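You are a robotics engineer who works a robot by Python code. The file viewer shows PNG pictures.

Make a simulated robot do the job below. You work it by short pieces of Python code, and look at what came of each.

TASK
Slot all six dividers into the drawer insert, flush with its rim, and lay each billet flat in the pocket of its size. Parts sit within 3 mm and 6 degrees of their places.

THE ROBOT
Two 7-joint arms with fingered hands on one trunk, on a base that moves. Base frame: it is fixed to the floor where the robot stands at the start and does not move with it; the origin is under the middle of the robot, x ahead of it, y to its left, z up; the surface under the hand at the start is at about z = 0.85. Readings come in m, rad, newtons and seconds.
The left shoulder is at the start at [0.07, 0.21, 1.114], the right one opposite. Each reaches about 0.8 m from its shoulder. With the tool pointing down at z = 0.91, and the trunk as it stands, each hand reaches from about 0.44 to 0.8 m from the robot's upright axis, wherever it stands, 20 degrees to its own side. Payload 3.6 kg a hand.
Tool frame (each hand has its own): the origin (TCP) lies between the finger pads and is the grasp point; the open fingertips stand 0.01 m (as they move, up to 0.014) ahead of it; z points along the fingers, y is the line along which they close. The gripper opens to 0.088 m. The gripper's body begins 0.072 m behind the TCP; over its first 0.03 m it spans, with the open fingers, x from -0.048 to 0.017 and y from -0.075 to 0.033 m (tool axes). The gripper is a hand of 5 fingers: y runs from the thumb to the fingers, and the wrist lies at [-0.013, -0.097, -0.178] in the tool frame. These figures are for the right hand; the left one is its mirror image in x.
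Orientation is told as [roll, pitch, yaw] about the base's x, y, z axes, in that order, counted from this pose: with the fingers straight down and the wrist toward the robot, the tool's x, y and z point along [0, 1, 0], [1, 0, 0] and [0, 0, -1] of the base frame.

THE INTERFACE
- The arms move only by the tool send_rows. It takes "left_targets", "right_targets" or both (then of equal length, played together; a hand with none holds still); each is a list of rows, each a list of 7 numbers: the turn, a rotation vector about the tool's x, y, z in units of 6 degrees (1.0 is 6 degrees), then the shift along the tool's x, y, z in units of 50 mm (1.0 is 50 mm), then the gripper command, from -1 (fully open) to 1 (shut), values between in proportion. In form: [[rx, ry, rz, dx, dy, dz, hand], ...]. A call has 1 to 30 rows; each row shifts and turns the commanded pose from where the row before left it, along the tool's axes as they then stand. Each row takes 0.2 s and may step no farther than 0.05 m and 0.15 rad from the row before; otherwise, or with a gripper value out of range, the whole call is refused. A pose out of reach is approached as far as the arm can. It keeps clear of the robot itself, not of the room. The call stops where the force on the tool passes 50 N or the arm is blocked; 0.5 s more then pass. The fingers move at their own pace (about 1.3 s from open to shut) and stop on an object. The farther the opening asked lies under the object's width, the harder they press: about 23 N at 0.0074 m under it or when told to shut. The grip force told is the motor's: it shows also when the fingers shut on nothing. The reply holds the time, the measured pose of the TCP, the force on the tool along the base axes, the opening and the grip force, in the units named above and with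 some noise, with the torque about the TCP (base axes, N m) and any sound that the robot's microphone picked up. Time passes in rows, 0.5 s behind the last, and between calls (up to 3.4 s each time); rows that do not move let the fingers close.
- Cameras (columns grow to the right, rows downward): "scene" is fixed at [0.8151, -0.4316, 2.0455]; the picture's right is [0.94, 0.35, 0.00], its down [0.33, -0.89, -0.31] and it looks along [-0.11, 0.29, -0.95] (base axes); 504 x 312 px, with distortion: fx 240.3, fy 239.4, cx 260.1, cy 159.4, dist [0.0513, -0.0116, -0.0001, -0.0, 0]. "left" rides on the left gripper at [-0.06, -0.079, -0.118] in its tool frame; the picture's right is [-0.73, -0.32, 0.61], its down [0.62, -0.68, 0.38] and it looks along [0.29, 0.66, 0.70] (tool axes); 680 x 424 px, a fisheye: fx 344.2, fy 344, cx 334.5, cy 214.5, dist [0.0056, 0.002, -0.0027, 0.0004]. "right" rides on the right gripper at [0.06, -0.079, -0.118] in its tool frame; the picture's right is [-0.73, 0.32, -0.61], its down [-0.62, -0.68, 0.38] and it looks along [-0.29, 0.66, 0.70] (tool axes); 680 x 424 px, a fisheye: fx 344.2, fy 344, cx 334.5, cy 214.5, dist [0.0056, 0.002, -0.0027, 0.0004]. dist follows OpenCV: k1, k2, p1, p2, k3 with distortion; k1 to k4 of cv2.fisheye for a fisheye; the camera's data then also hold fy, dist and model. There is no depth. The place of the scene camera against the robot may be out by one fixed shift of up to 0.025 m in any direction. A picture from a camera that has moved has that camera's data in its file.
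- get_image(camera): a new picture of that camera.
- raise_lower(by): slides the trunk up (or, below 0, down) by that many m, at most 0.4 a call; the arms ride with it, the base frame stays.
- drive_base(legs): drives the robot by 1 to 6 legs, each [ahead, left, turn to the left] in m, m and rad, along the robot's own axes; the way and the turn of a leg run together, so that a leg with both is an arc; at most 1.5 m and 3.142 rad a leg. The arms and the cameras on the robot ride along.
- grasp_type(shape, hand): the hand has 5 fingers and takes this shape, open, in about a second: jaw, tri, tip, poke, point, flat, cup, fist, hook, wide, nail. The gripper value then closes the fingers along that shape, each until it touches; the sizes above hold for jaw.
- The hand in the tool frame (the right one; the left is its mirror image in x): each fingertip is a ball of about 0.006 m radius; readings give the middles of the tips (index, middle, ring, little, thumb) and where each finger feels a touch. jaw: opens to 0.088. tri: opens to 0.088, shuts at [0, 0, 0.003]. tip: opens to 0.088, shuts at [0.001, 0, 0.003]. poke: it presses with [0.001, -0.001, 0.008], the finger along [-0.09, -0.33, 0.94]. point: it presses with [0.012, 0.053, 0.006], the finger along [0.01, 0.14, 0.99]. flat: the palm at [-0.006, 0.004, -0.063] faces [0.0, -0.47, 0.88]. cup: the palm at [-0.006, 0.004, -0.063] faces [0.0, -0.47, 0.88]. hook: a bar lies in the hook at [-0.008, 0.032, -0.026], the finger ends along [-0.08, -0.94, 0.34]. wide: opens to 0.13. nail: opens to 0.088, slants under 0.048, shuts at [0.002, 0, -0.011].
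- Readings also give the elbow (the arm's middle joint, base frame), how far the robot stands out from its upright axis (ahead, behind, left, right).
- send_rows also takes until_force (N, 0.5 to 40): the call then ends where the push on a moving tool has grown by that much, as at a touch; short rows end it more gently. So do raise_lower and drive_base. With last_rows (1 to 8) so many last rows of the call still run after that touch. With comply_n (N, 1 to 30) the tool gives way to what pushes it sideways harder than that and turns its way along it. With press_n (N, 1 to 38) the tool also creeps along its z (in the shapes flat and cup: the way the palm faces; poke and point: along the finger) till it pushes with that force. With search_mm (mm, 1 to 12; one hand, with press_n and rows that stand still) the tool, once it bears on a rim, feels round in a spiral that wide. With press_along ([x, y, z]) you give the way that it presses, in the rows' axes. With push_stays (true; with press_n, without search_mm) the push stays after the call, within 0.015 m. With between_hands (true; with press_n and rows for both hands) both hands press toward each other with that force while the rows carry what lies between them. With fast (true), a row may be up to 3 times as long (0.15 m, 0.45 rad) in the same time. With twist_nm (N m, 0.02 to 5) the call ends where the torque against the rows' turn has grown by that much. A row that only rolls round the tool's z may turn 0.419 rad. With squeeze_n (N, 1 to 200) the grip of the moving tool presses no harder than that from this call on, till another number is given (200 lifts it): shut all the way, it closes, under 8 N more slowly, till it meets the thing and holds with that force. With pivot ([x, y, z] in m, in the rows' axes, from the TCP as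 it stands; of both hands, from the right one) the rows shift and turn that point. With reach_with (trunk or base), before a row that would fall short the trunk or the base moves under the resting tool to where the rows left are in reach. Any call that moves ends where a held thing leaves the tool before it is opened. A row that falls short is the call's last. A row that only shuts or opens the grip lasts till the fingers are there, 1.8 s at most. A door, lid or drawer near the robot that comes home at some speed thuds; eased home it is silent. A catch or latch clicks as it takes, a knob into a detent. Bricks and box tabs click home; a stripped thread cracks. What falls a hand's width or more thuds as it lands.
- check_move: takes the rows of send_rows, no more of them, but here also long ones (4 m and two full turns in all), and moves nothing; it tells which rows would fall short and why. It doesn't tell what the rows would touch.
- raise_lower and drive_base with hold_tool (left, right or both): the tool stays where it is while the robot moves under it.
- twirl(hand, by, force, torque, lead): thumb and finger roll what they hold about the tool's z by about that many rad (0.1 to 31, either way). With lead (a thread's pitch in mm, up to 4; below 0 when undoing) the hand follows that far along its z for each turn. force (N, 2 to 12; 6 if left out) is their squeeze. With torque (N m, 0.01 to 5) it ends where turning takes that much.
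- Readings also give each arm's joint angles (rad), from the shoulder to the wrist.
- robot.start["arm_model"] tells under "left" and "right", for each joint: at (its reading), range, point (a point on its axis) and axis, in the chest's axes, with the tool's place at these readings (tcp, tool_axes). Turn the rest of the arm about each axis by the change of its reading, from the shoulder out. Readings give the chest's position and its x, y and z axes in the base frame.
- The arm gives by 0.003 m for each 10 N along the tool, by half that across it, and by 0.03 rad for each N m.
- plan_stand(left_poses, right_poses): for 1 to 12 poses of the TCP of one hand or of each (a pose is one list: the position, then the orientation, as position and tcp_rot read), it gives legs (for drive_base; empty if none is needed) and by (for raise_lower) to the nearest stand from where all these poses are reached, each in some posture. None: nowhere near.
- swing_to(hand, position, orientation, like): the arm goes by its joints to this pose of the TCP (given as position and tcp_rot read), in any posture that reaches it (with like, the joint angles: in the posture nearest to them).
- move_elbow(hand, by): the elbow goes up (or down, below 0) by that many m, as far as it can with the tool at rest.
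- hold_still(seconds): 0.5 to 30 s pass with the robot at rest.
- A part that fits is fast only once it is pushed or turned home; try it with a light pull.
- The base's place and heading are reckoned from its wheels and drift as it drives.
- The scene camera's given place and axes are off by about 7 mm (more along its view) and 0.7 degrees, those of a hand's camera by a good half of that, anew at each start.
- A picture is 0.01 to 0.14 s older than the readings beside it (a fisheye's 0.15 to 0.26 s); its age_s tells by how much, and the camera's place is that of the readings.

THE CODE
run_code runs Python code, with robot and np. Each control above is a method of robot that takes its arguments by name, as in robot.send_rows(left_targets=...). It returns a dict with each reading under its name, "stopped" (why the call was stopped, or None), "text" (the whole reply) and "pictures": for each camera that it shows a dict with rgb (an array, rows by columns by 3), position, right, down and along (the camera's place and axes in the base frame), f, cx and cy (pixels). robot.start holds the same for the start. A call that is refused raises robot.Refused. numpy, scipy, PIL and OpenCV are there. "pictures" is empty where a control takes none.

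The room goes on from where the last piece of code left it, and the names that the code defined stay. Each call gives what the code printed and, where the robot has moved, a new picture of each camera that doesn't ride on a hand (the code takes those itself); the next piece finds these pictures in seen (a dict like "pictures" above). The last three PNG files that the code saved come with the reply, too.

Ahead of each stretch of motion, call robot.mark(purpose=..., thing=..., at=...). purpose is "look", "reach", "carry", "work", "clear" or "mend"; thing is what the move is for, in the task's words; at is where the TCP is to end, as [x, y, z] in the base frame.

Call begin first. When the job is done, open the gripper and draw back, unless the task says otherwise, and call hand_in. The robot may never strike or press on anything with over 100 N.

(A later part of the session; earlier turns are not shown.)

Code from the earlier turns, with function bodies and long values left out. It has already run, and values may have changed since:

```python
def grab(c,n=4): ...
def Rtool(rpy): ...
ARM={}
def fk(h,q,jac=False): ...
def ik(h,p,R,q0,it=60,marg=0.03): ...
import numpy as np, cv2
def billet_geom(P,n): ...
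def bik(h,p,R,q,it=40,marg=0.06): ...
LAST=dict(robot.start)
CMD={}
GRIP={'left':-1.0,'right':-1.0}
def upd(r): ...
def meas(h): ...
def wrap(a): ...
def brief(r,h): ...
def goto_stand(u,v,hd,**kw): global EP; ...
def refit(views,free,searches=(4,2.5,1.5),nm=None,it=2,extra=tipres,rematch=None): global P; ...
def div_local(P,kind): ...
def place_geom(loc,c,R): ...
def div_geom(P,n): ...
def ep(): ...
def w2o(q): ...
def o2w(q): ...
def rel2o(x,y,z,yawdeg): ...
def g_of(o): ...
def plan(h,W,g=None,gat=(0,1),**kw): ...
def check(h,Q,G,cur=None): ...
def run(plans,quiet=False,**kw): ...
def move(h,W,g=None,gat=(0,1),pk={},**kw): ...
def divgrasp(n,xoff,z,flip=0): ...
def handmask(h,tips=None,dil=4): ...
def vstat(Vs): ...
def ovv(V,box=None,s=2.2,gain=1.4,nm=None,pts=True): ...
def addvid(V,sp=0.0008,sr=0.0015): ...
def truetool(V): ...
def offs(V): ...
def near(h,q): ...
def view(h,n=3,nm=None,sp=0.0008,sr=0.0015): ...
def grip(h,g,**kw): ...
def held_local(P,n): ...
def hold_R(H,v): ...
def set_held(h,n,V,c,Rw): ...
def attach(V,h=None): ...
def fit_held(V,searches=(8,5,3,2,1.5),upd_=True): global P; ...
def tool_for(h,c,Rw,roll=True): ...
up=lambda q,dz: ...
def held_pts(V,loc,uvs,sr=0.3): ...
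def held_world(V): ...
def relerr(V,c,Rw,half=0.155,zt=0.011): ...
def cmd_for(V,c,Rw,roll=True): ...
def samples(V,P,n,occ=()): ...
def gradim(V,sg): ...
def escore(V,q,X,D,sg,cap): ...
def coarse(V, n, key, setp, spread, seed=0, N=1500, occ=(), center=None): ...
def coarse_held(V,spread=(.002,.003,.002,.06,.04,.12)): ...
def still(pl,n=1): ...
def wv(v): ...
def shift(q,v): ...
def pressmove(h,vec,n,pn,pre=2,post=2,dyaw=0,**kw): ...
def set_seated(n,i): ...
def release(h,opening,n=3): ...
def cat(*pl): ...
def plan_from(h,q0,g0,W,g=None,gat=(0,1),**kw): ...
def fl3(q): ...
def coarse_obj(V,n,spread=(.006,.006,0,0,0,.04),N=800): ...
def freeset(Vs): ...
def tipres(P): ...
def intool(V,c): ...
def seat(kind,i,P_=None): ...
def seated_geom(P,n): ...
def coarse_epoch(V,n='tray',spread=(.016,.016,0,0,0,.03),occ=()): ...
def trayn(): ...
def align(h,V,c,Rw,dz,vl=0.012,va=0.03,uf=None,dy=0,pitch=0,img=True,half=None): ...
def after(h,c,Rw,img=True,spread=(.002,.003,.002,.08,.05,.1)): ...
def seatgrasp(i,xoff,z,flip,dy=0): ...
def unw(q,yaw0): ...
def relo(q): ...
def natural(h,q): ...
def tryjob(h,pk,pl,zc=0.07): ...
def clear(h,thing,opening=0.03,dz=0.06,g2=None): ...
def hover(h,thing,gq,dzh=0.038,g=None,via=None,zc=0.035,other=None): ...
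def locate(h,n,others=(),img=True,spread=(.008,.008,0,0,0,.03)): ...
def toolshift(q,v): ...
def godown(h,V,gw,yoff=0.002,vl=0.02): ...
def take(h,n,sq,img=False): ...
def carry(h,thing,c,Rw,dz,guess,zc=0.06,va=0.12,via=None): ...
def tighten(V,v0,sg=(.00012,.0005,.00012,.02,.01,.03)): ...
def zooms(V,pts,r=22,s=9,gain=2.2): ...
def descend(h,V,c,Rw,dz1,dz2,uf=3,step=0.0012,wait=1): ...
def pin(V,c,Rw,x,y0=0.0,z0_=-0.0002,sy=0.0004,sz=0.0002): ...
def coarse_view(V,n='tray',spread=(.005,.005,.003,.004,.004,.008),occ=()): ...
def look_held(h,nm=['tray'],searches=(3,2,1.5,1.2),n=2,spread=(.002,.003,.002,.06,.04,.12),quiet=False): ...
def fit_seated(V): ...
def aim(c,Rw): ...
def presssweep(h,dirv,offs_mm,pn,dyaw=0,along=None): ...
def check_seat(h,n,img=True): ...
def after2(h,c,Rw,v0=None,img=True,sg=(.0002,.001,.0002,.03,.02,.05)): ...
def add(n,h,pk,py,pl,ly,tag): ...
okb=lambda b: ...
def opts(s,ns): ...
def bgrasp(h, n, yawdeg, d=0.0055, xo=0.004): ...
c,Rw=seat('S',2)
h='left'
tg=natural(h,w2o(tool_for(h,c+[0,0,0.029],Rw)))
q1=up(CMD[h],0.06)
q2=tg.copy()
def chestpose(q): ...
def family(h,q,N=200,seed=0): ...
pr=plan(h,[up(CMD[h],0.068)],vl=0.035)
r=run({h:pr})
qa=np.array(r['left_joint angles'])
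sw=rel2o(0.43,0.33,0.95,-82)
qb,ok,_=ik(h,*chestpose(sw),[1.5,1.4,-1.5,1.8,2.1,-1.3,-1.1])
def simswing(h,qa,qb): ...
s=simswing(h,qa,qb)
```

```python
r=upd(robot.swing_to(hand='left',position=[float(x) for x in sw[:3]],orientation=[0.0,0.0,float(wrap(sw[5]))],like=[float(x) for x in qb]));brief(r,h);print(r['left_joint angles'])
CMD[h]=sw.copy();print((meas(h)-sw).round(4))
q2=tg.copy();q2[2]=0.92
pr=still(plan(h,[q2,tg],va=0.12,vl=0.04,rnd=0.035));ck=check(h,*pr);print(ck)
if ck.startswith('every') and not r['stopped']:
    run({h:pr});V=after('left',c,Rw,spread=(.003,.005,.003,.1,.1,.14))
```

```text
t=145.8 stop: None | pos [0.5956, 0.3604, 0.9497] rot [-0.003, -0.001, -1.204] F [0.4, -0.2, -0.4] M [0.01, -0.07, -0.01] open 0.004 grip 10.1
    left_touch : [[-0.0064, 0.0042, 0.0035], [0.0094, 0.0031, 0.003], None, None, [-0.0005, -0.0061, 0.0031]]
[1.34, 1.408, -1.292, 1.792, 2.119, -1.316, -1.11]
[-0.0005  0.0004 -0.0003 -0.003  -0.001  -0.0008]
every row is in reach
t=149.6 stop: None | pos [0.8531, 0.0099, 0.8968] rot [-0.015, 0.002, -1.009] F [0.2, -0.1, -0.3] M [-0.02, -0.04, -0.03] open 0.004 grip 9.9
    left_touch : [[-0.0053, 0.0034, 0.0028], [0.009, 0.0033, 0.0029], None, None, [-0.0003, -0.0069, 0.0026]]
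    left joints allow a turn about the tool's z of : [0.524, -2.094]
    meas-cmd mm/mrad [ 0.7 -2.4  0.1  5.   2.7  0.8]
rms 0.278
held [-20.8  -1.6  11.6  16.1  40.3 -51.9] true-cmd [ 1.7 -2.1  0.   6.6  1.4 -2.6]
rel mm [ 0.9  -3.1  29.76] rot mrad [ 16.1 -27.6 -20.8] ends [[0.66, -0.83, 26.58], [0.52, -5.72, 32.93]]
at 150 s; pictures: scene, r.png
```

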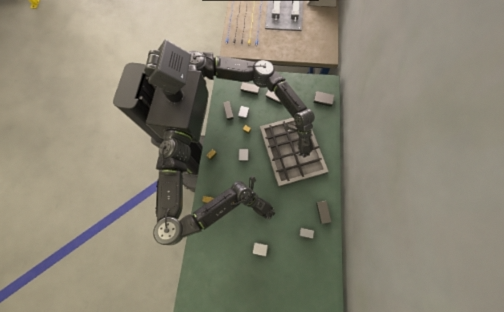

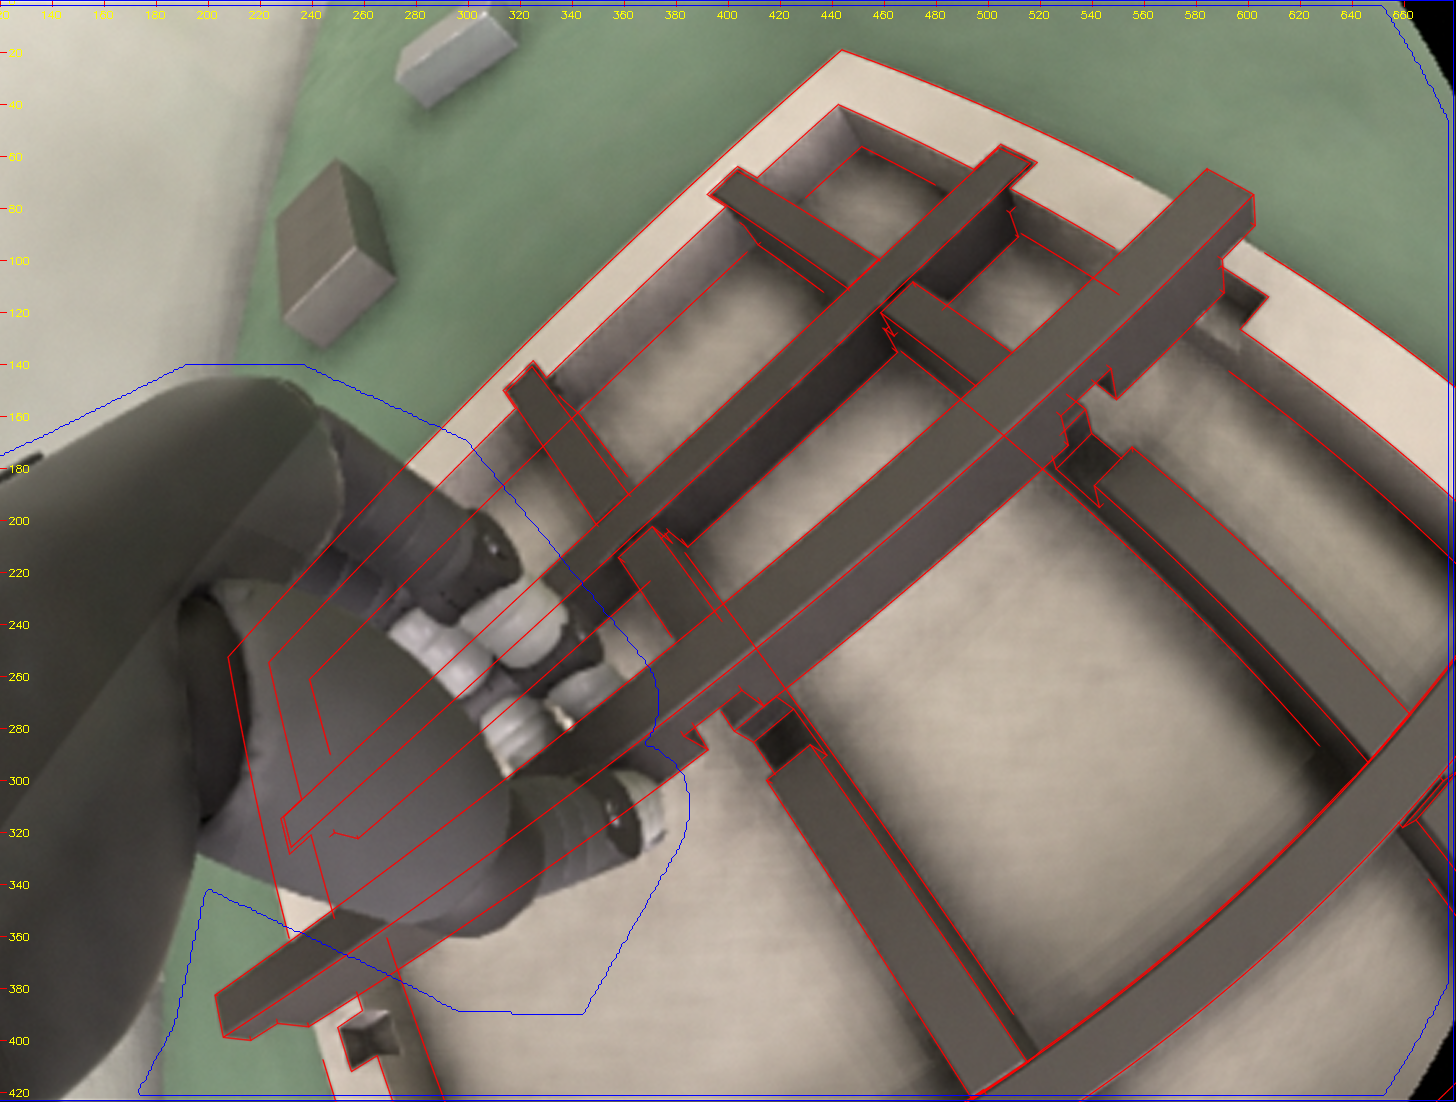

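```python
import inspect
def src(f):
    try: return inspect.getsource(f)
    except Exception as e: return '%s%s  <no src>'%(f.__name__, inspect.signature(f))
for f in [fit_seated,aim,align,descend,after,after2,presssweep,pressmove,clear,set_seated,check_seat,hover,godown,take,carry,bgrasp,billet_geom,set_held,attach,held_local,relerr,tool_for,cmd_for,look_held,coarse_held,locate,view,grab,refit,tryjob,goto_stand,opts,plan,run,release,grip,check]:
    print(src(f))
```

```text
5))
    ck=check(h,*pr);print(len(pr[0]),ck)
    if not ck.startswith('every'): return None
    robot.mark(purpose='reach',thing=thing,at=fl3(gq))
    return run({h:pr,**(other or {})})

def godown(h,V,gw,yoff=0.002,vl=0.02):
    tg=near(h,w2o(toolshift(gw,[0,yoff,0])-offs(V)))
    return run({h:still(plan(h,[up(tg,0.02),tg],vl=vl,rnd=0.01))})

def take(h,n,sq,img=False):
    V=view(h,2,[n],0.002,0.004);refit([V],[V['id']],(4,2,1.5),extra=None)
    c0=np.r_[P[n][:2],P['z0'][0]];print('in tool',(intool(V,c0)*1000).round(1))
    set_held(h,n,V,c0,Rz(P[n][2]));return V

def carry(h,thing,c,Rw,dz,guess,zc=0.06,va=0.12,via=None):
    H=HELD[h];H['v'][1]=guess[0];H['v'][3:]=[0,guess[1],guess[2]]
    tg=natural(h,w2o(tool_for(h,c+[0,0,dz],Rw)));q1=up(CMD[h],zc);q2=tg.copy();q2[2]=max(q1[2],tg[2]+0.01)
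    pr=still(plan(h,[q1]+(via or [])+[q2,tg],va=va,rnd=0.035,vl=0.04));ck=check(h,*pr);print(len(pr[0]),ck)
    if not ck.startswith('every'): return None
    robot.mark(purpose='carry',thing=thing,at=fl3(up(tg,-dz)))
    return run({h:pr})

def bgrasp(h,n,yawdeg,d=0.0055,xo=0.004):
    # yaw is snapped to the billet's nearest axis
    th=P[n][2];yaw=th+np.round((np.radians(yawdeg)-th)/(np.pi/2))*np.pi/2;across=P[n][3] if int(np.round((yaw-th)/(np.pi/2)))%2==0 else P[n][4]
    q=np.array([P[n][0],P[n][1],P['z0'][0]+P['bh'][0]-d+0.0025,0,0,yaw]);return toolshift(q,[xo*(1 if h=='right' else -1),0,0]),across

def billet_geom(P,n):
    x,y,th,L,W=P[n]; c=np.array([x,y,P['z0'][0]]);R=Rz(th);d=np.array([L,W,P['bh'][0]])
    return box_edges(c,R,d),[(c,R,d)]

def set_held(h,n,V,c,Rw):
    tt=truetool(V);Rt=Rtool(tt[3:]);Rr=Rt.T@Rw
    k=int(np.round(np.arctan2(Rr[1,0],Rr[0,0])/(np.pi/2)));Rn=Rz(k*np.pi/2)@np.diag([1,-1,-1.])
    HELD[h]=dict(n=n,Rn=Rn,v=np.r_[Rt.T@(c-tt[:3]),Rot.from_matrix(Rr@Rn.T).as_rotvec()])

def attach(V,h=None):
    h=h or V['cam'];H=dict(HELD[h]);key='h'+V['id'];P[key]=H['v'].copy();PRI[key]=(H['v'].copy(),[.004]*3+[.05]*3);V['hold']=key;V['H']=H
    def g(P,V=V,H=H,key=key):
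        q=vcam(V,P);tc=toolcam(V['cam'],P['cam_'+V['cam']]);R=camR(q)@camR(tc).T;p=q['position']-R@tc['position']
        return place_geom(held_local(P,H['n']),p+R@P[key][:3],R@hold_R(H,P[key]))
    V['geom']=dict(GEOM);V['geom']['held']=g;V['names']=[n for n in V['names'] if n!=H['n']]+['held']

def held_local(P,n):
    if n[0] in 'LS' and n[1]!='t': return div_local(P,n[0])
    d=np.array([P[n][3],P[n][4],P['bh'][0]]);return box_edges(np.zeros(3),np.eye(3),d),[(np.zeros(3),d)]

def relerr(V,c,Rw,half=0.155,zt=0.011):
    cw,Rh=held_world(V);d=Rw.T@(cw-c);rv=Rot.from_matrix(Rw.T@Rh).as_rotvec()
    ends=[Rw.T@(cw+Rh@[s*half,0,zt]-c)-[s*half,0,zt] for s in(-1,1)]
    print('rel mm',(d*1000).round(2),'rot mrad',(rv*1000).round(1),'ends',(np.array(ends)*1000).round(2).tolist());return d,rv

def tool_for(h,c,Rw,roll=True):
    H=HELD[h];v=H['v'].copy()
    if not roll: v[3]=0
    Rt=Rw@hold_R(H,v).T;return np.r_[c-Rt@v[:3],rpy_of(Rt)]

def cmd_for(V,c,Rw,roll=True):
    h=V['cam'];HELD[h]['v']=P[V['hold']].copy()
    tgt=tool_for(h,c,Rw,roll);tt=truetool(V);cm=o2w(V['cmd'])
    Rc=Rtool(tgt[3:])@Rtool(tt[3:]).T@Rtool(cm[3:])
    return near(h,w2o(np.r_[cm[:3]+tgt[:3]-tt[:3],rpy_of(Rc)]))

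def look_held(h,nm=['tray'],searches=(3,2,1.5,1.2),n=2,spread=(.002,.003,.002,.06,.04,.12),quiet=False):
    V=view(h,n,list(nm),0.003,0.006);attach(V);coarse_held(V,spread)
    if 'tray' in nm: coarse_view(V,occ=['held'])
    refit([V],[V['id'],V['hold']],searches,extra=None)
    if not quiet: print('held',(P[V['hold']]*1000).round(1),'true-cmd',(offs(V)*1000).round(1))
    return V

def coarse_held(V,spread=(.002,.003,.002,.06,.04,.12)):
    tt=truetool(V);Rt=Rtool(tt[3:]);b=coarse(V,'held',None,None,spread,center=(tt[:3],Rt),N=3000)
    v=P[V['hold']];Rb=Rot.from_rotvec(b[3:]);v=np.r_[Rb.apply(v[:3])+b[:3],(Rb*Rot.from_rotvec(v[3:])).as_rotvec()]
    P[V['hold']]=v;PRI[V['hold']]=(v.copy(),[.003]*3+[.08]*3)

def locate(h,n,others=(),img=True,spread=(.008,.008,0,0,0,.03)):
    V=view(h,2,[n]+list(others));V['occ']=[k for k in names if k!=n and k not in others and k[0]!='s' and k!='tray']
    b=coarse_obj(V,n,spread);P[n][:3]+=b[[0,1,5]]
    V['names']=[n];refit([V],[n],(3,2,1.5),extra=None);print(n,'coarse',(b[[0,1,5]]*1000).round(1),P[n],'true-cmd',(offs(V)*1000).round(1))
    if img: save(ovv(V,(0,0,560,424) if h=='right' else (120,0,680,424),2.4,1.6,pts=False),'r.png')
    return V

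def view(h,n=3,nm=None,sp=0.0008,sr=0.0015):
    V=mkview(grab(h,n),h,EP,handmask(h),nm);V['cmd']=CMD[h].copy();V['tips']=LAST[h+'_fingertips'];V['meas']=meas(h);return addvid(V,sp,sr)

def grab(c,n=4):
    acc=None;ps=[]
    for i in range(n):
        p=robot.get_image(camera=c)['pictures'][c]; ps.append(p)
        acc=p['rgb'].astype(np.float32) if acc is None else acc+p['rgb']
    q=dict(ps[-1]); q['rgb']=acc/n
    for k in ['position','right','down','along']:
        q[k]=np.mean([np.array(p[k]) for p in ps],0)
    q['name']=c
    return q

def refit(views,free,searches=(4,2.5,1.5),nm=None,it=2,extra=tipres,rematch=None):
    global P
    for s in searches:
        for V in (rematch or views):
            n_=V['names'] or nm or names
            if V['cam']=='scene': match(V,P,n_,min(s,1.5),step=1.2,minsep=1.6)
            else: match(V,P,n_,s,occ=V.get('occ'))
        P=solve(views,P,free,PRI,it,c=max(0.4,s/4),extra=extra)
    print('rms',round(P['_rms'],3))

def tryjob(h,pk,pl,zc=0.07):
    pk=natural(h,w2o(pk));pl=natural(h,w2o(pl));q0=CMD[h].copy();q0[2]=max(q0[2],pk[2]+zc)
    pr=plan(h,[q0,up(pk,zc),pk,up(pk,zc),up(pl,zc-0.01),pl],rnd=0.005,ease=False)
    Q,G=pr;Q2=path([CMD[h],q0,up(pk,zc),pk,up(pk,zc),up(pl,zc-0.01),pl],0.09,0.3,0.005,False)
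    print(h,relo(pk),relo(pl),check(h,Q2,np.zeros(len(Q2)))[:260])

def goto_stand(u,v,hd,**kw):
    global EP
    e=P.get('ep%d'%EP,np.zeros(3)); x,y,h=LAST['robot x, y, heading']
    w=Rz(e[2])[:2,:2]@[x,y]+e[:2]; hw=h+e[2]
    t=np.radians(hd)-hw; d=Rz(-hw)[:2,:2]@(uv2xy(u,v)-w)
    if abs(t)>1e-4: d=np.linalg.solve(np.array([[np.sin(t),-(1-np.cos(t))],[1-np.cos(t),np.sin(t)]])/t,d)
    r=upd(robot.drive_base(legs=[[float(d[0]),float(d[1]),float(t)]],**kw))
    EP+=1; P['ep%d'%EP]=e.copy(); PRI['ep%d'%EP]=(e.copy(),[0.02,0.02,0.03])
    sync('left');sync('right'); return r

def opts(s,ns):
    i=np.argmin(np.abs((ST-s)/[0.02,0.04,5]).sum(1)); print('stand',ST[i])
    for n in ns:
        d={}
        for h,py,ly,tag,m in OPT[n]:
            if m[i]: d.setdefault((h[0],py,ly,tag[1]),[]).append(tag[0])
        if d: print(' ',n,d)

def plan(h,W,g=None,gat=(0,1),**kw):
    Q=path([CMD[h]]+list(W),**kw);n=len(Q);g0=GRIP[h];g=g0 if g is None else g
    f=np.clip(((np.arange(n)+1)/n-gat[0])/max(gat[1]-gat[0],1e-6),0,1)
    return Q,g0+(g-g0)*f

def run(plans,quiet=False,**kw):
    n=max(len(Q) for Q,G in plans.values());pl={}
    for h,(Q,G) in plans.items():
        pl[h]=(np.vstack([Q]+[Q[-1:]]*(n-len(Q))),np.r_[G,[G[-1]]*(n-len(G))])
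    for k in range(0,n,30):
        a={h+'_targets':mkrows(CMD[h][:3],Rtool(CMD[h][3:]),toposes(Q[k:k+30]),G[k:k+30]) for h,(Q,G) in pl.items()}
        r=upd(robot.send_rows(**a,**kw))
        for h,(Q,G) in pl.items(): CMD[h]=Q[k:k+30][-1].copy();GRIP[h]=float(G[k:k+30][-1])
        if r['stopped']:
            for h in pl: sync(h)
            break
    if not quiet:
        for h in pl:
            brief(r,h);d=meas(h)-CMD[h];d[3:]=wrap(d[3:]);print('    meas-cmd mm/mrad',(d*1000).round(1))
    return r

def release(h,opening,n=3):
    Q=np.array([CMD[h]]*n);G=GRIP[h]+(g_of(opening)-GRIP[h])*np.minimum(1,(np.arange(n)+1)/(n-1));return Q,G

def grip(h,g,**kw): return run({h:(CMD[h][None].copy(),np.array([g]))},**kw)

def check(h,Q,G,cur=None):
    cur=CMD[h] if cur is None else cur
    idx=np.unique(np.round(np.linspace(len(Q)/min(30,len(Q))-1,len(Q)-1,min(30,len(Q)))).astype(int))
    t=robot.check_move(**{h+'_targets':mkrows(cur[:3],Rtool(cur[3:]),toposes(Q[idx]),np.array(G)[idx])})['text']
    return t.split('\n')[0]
at 150 s; pictures: none, as the robot has not moved
```

```python
fit_seated(V); ca=aim(c,Rw); print((ca-c)*1000)
V=align('left',V,ca,Rw,0.0185,vl=0.004,va=0.02,img=True)
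```

```text
rms 0.188
{'sL1': [-0.01, -0.1, 0.46], 'sL2': [0.06, 0.08, 1.05], 'sSC': [0.28, -0.87, -1.96], 'sSB': [-0.01, 0.34, 0.0], 'sSD': [-0.04, -0.85, -0.38]}
[ 0.005  -0.0231  0.    ]
t=151.1 stop: None | pos [0.8499, 0.0158, 0.8854] rot [-0.049, -0.014, -0.988] F [-0.6, 0.8, -0.1] M [0.04, -0.06, -0.01] open 0.004 grip 9.8
    left_touch : [[-0.0041, 0.0026, 0.0024], [0.0088, 0.0027, 0.0029], [0.023, 0.0022, -0.0001], None, [0.0002, -0.0069, 0.0029]]
    left joints allow a turn about the tool's z of : [0.524, -2.094]
    meas-cmd mm/mrad [ 0.3  0.8  0.6 -3.7  5.4 -0.7]
rms 0.208
held [-20.8  -1.6  11.6  14.5  41.  -52.2] true-cmd [ 1.1 -0.4  0.5 -1.9  4.8 -6. ]
rel mm [ 0.43  1.91 19.07] rot mrad [ 1.3  6.6 -1.8] ends [[0.51, 2.1, 19.83], [0.5, 1.69, 18.31]]
at 151 s; pictures: scene, r.png
```

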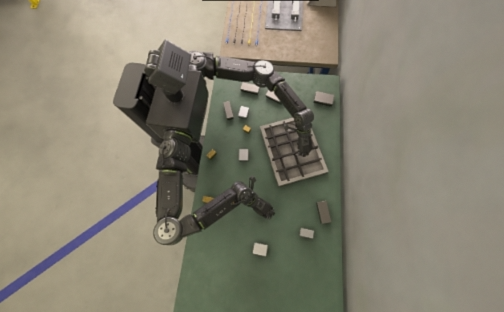

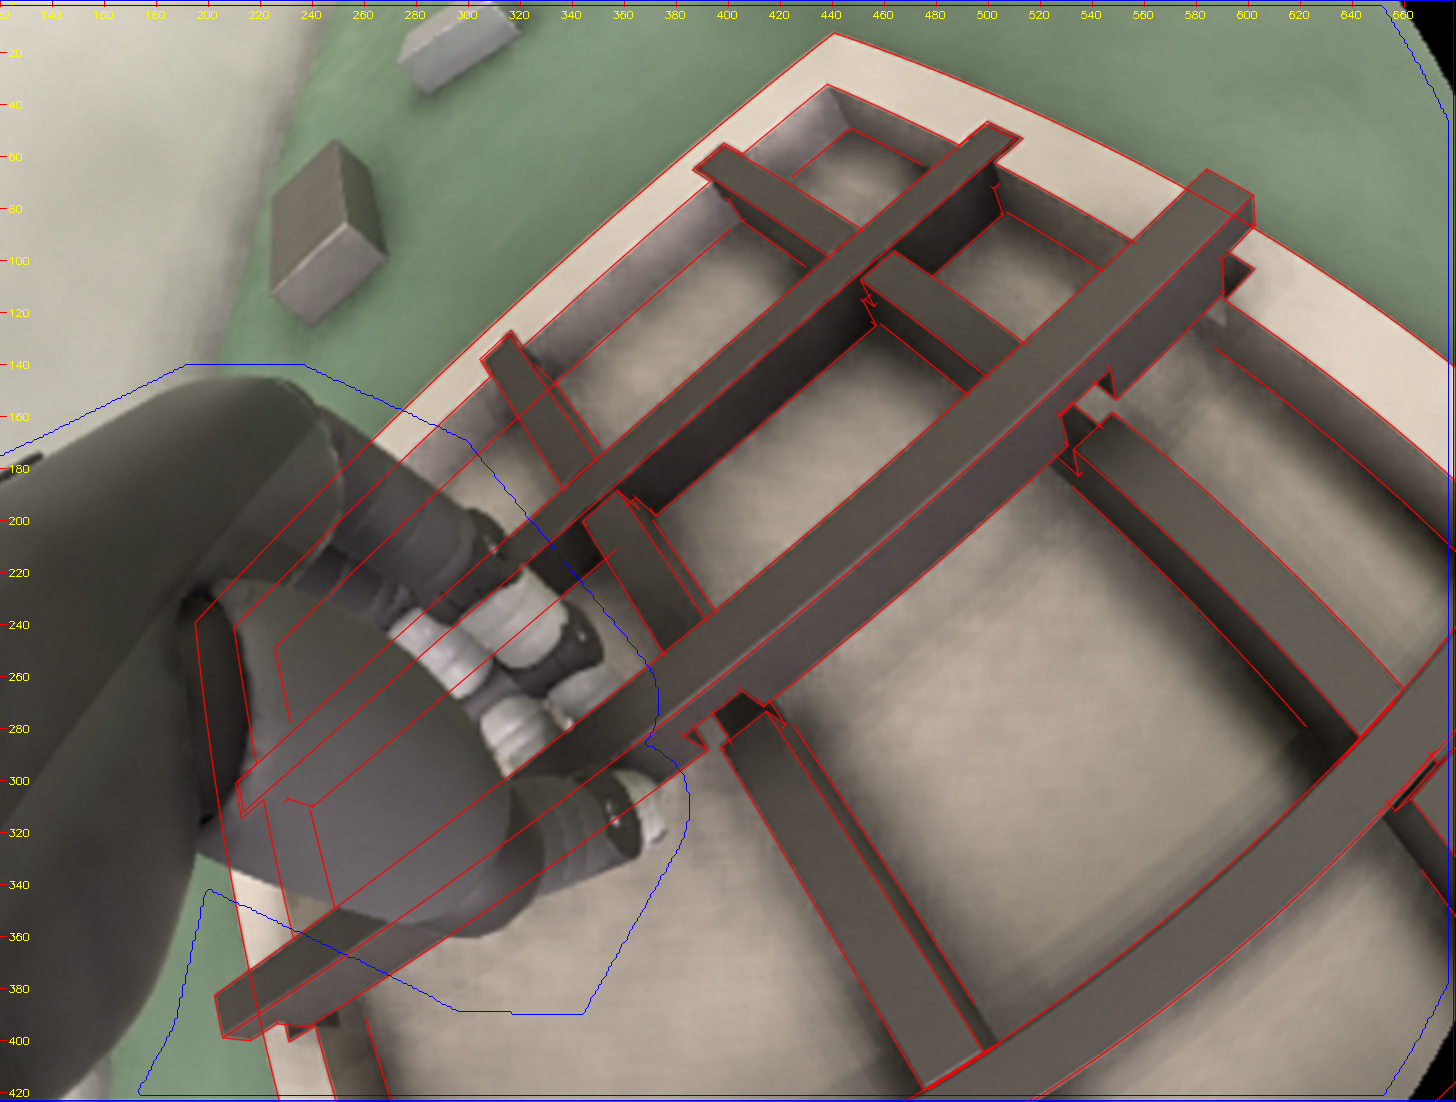

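```python
r=descend('left',V,ca,Rw,0.0178,0.009,uf=3,step=0.002,wait=1)
V=after2('left',ca,Rw)
```

```text
t=153.0 stop: None | pos [0.8506, 0.0128, 0.8754] rot [-0.041, -0.015, -0.988] F [-0.2, 0.1, -1.6] M [-0.02, 0.0, -0.01] open 0.0023 grip 9.7
    left_touch : [[-0.0052, 0.0033, 0.0022], [0.0088, 0.0013, 0.0032], [0.022, 0.0011, 0.0004], None, [0.0001, -0.007, 0.003]]
    left joints allow a turn about the tool's z of : [0.524, -2.094]
    meas-cmd mm/mrad [ 0.3 -0.4  0.5 -2.3  5.4 -2.4]
rms 0.219
held [-20.5  -1.   12.  -19.1  51.1 -75.6] true-cmd [ 0.7 -0.4  1.  -0.4  4.2 -7. ]
rel mm [-0.09 -0.33  9.06] rot mrad [-34.1 -10.6  23.1] ends [[-0.17, -2.66, 7.88], [-0.25, 2.75, 10.24]]
at 153 s; pictures: scene, r.png
```

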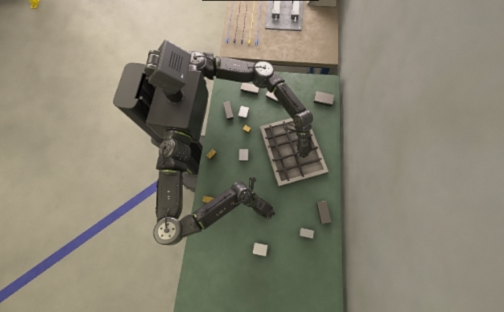

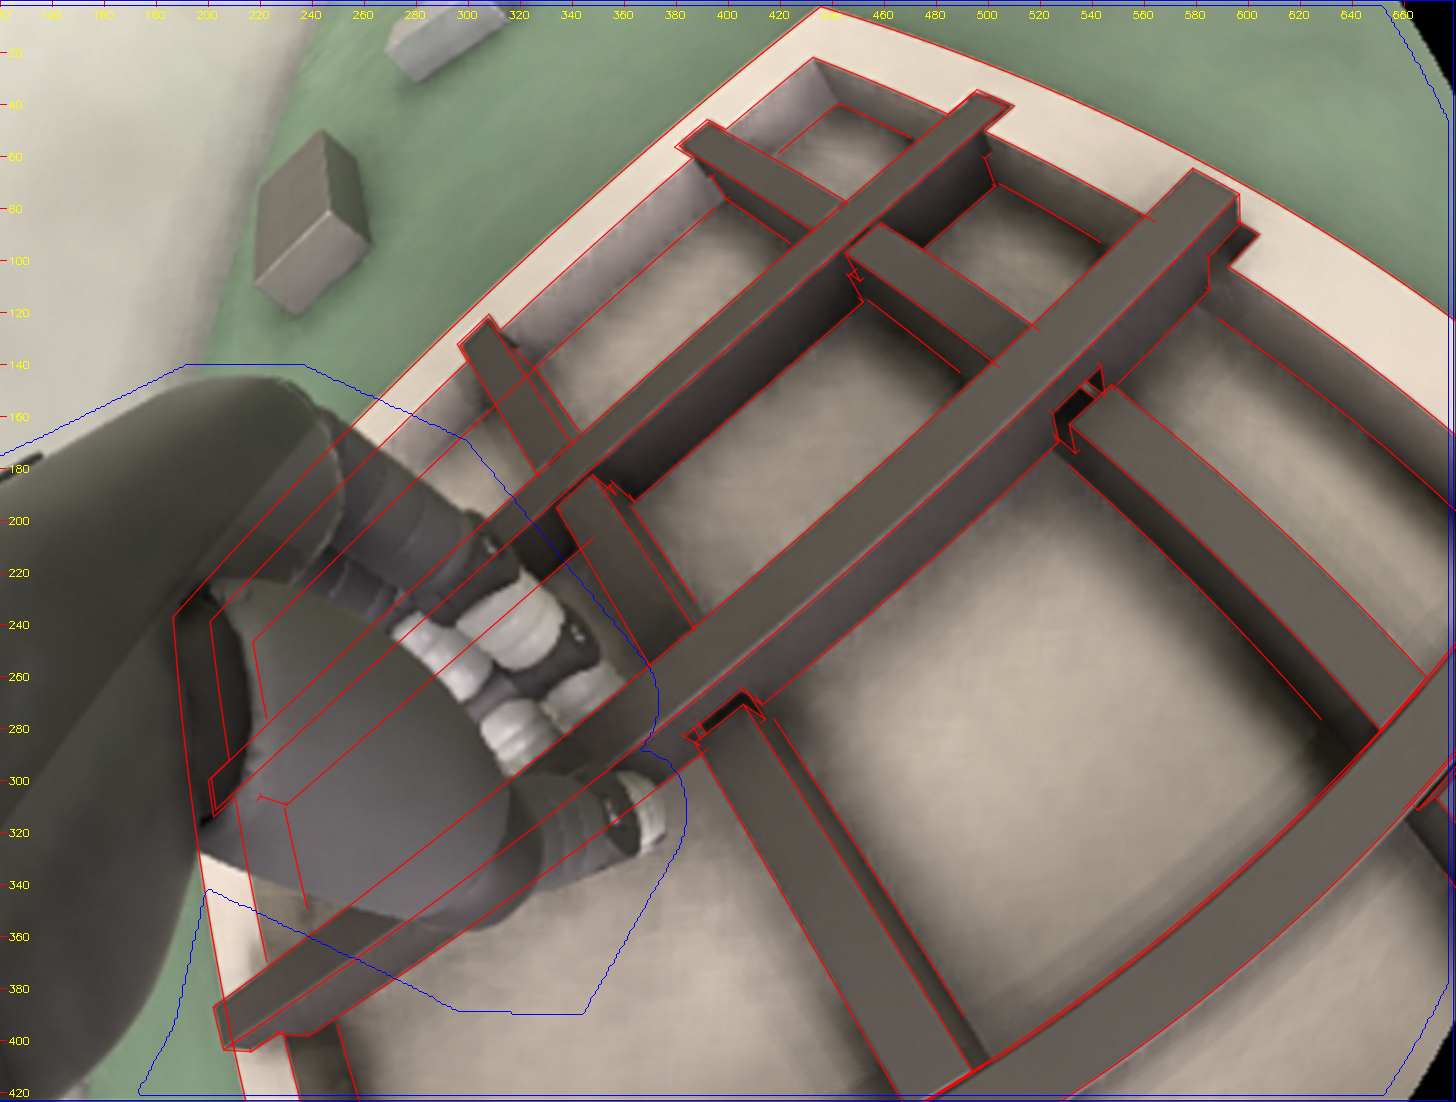

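```python
robot.mark(purpose='work',thing='short divider',at=fl3(up(CMD['left'],-0.009)))
tg=cmd_for(V,ca+[0,0,0.0086],Rw)
r=run({'left':still(plan('left',[tg],vl=0.003,va=0.015),1)},until_force=4)
V=after2('left',ca,Rw)
```

```text
t=154.6 stop: None | pos [0.8509, 0.0134, 0.8743] rot [-0.055, 0.01, -1.01] F [0.1, 0.3, -1.2] M [0.0, -0.01, 0.0] open 0.0023 grip 9.8
    left_touch : [[-0.0047, 0.0032, 0.0031], [0.0091, 0.0027, 0.0036], [0.0221, 0.0013, -0.0001], None, [-0.0009, -0.007, 0.0031]]
    left joints allow a turn about the tool's z of : [0.349, -2.094]
    meas-cmd mm/mrad [ 0.1  0.5  0.2 -3.8 -3.  -1.3]
rms 0.206
held [-20.3  -1.   12.1 -16.9  52.  -77.3] true-cmd [ 0.6 -0.1  0.4 -2.5 -4.2 -3.9]
rel mm [0.18 0.06 7.87] rot mrad [-5.9  1.5  4.8] ends [[0.2, -0.43, 8.05], [0.2, 0.69, 7.69]]
at 155 s; pictures: scene, r.png
```

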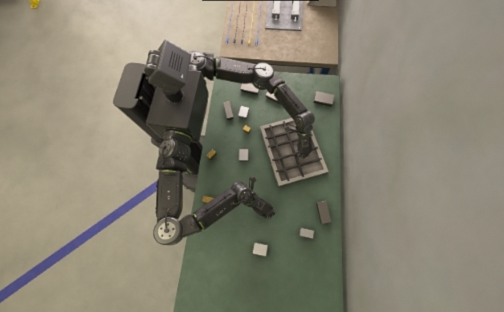

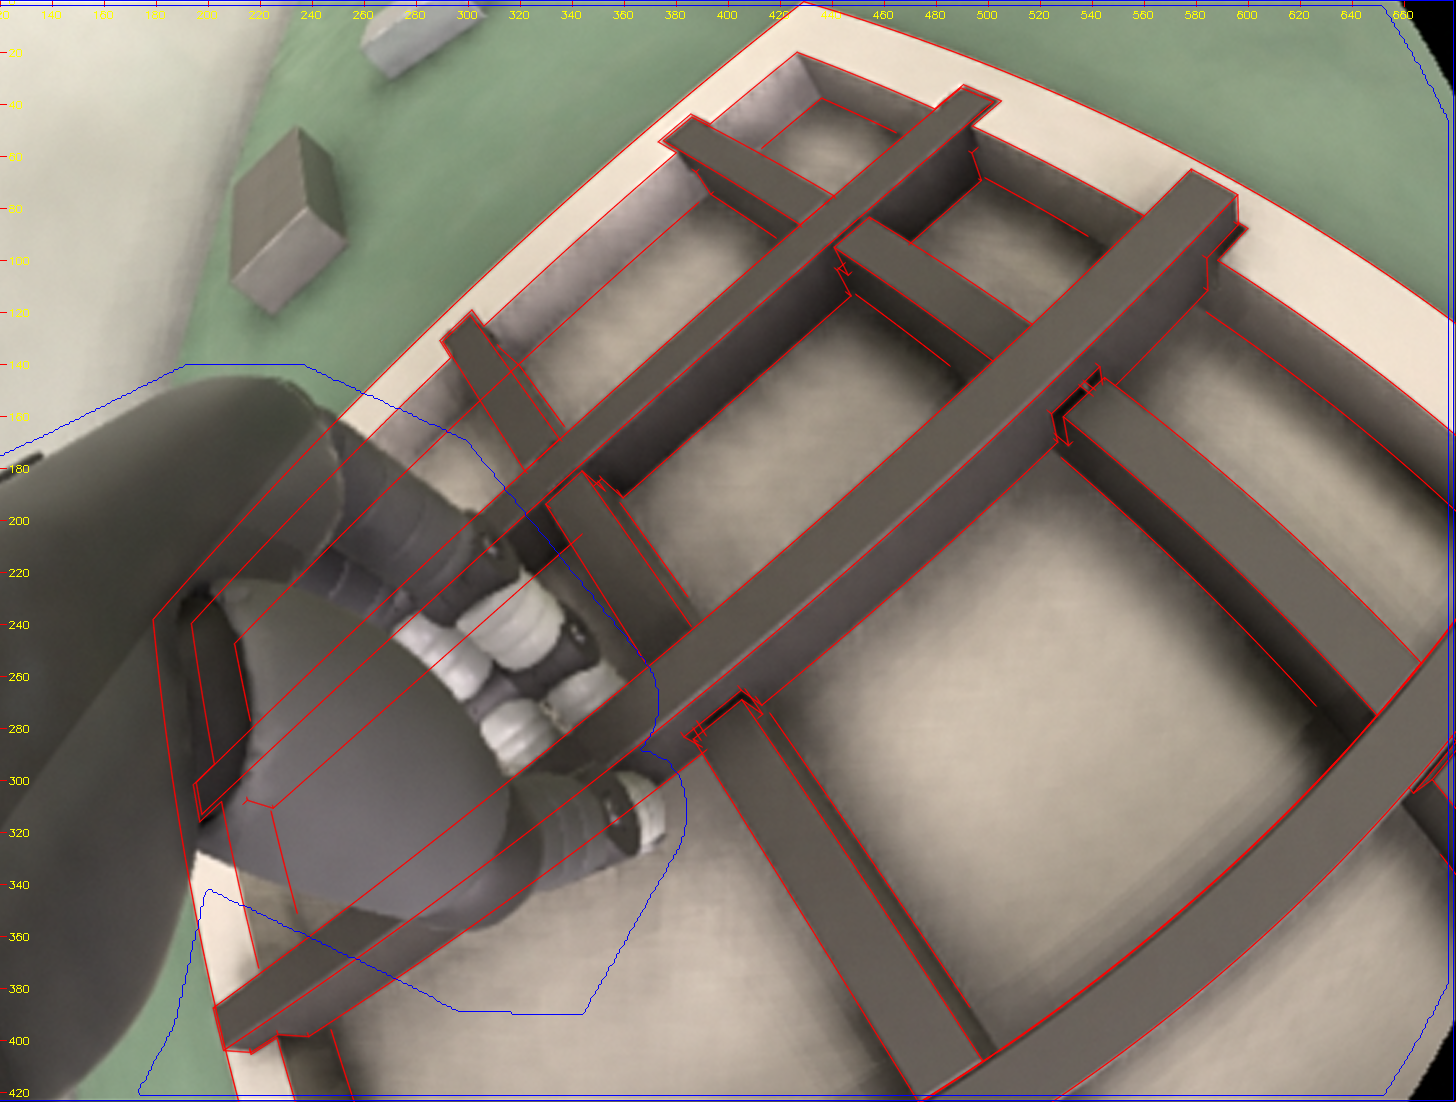

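```python
q0=CMD['left'].copy();Q=np.array([up(q0,-0.0012*(i+1)) for i in range(7)]+[up(q0,-0.0088)]*2)
r=run({'left':(Q,np.full(len(Q),GRIP['left']))},until_force=3)
V=after2('left',ca,Rw,sg=(.0005,.001,.0005,.03,.03,.05))
```

```text
t=156.5 stop: stopped in row 7 (left hand): the force on the tool changed by as much as was asked; the commanded pose now lies on the row's line, as far along as the tool got | pos [0.8517, 0.013, 0.871] rot [-0.055, 0.01, -1.01] F [0.2, 0.2, 1.0] M [0.01, 0.01, 0.0] open 0.0023 grip 10.4
    left_touch : [[-0.0055, 0.003, 0.0026], [0.0087, 0.0016, 0.0031], [0.0229, 0.0014, 0.0006], None, [-0.0006, -0.0075, 0.0033]]
    left joints allow a turn about the tool's z of : [0.524, -2.094]
    stopped in row 7 (left hand) : the force on the tool changed by as much as was asked; the commanded pose now lies on the row's line, as far along as the tool got
    meas-cmd mm/mrad [0. 0. 0. 0. 0. 0.]
rms 0.193
held [-20.6  -0.6  11.7 -27.3   5.1 -70.8] true-cmd [ 0.1 -1.1 -0.7  1.1 -0.5 -2.7]
rel mm [-0.22 -1.15  4.12] rot mrad [-14.1  49.   -1.2] ends [[0.46, -0.82, 9.79], [0.18, -1.18, -1.57]]
at 156 s; pictures: scene, r.png
```

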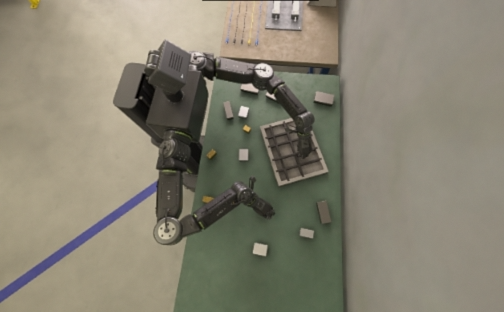

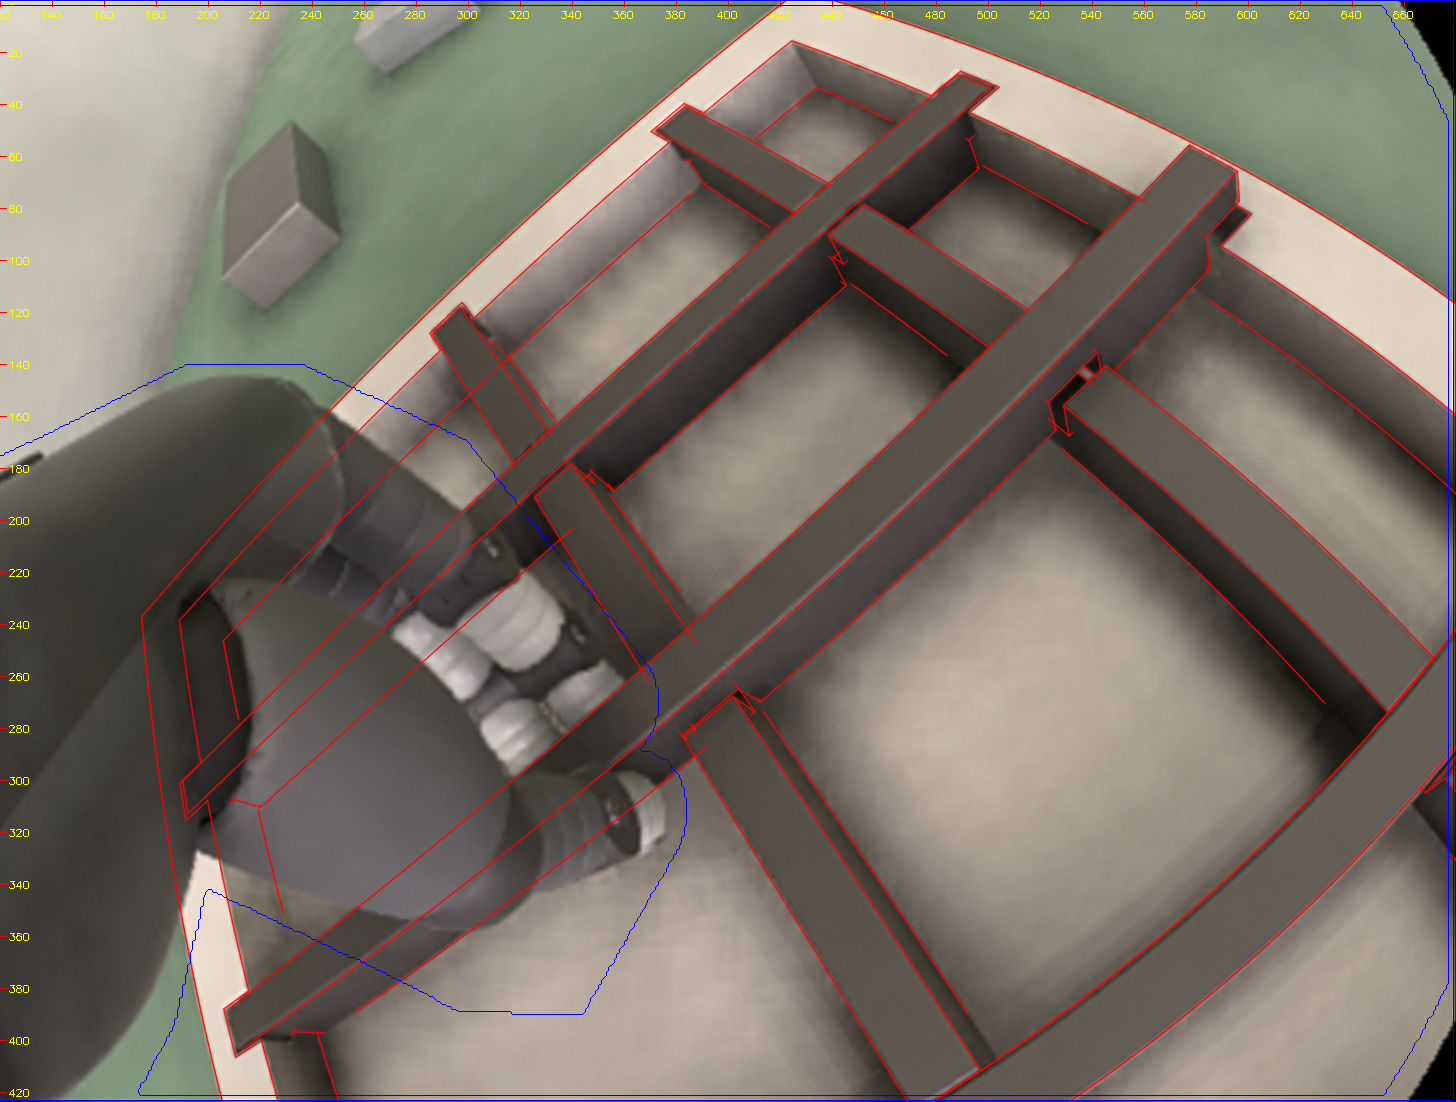

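```python
r=presssweep('left',Rw[:,1],[1.0,1.4,1.4,1.4],2.5,dyaw=-0.003)
V=after2('left',ca,Rw,sg=(.0005,.001,.0005,.03,.03,.05))
```

```text
t=157.6 stop: None | pos [0.85, 0.0134, 0.8684] rot [-0.055, 0.01, -1.01] F [0.6, -1.1, 0.2] M [0.02, 0.02, 0.01] open 0.002 grip 9.8
    left_mean force : [0.31, -0.46, -0.49]
    left_touch : [[-0.0049, 0.0036, 0.003], [0.009, 0.0022, 0.0031], [0.0229, 0.0011, -0.0001], None, [0.0, -0.0071, 0.0036]]
    right_mean force : [0.15, 0.27, -0.07]
    left joints allow a turn about the tool's z of : [0.349, -2.094]
    meas-cmd mm/mrad [-0.9 -0.7 -2.6  0.   0.   3. ]
rms 0.203
held [-20.2  -1.   12.1 -18.5  48.7 -71.9] true-cmd [-0.1 -1.2  1.1  1.4 -0.2 -0.6]
rel mm [0.   0.69 2.93] rot mrad [-6.6  4.8 -1.5] ends [[0.06, 0.94, 3.49], [0.05, 0.59, 2.37]]
at 158 s; pictures: scene, r.png
```

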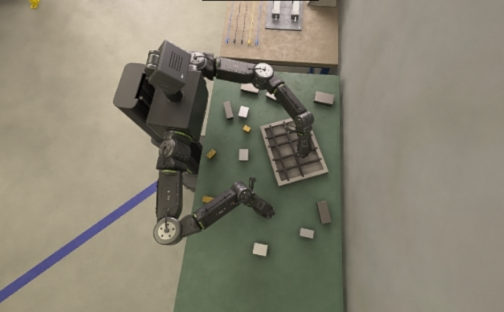

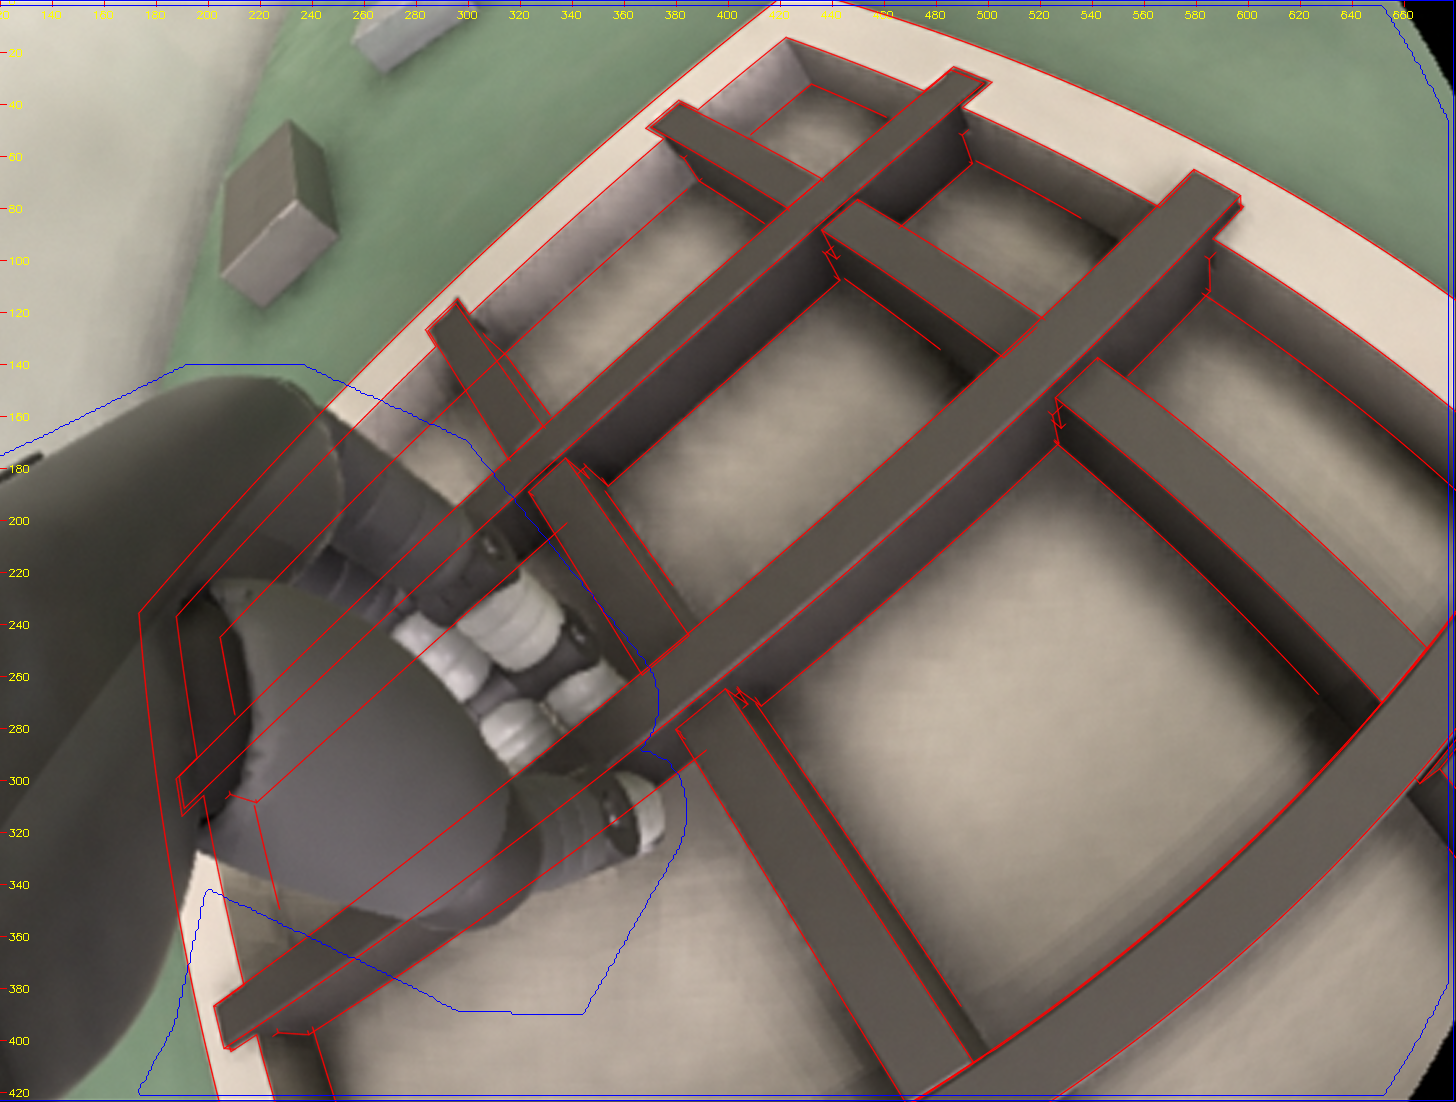

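```python
r=presssweep('left',Rw[:,1],[0,0,0,0],4.0)
V=after2('left',ca,Rw,sg=(.0005,.001,.0005,.03,.03,.05))
```

```text
t=158.6 stop: None | pos [0.8491, 0.0141, 0.8661] rot [-0.053, 0.008, -1.006] F [-0.7, 0.1, 3.9] M [-0.02, -0.02, 0.03] open 0.002 grip 10.0
    left_mean force : [0.16, -0.18, 1.46]
    left_touch : [[-0.0053, 0.0037, 0.0029], [0.0093, 0.0022, 0.0037], [0.023, 0.0013, 0.0002], None, [-0.0002, -0.0074, 0.0029]]
    right_mean force : [0.17, 0.16, -0.03]
    left joints allow a turn about the tool's z of : [0.349, -2.094]
    meas-cmd mm/mrad [-1.8 -0.  -2.3  2.  -2.   7. ]
rms 0.203
held [-20.1  -1.   11.9 -19.3  46.9 -68.4] true-cmd [ 0.  -1.1  0.3  2.  -1.3  0.2]
rel mm [0.26 0.62 0.03] rot mrad [-8.5  6.1 -4.1] ends [[0.33, 1.2, 0.74], [0.32, 0.23, -0.68]]
at 159 s; pictures: scene, r.png
```

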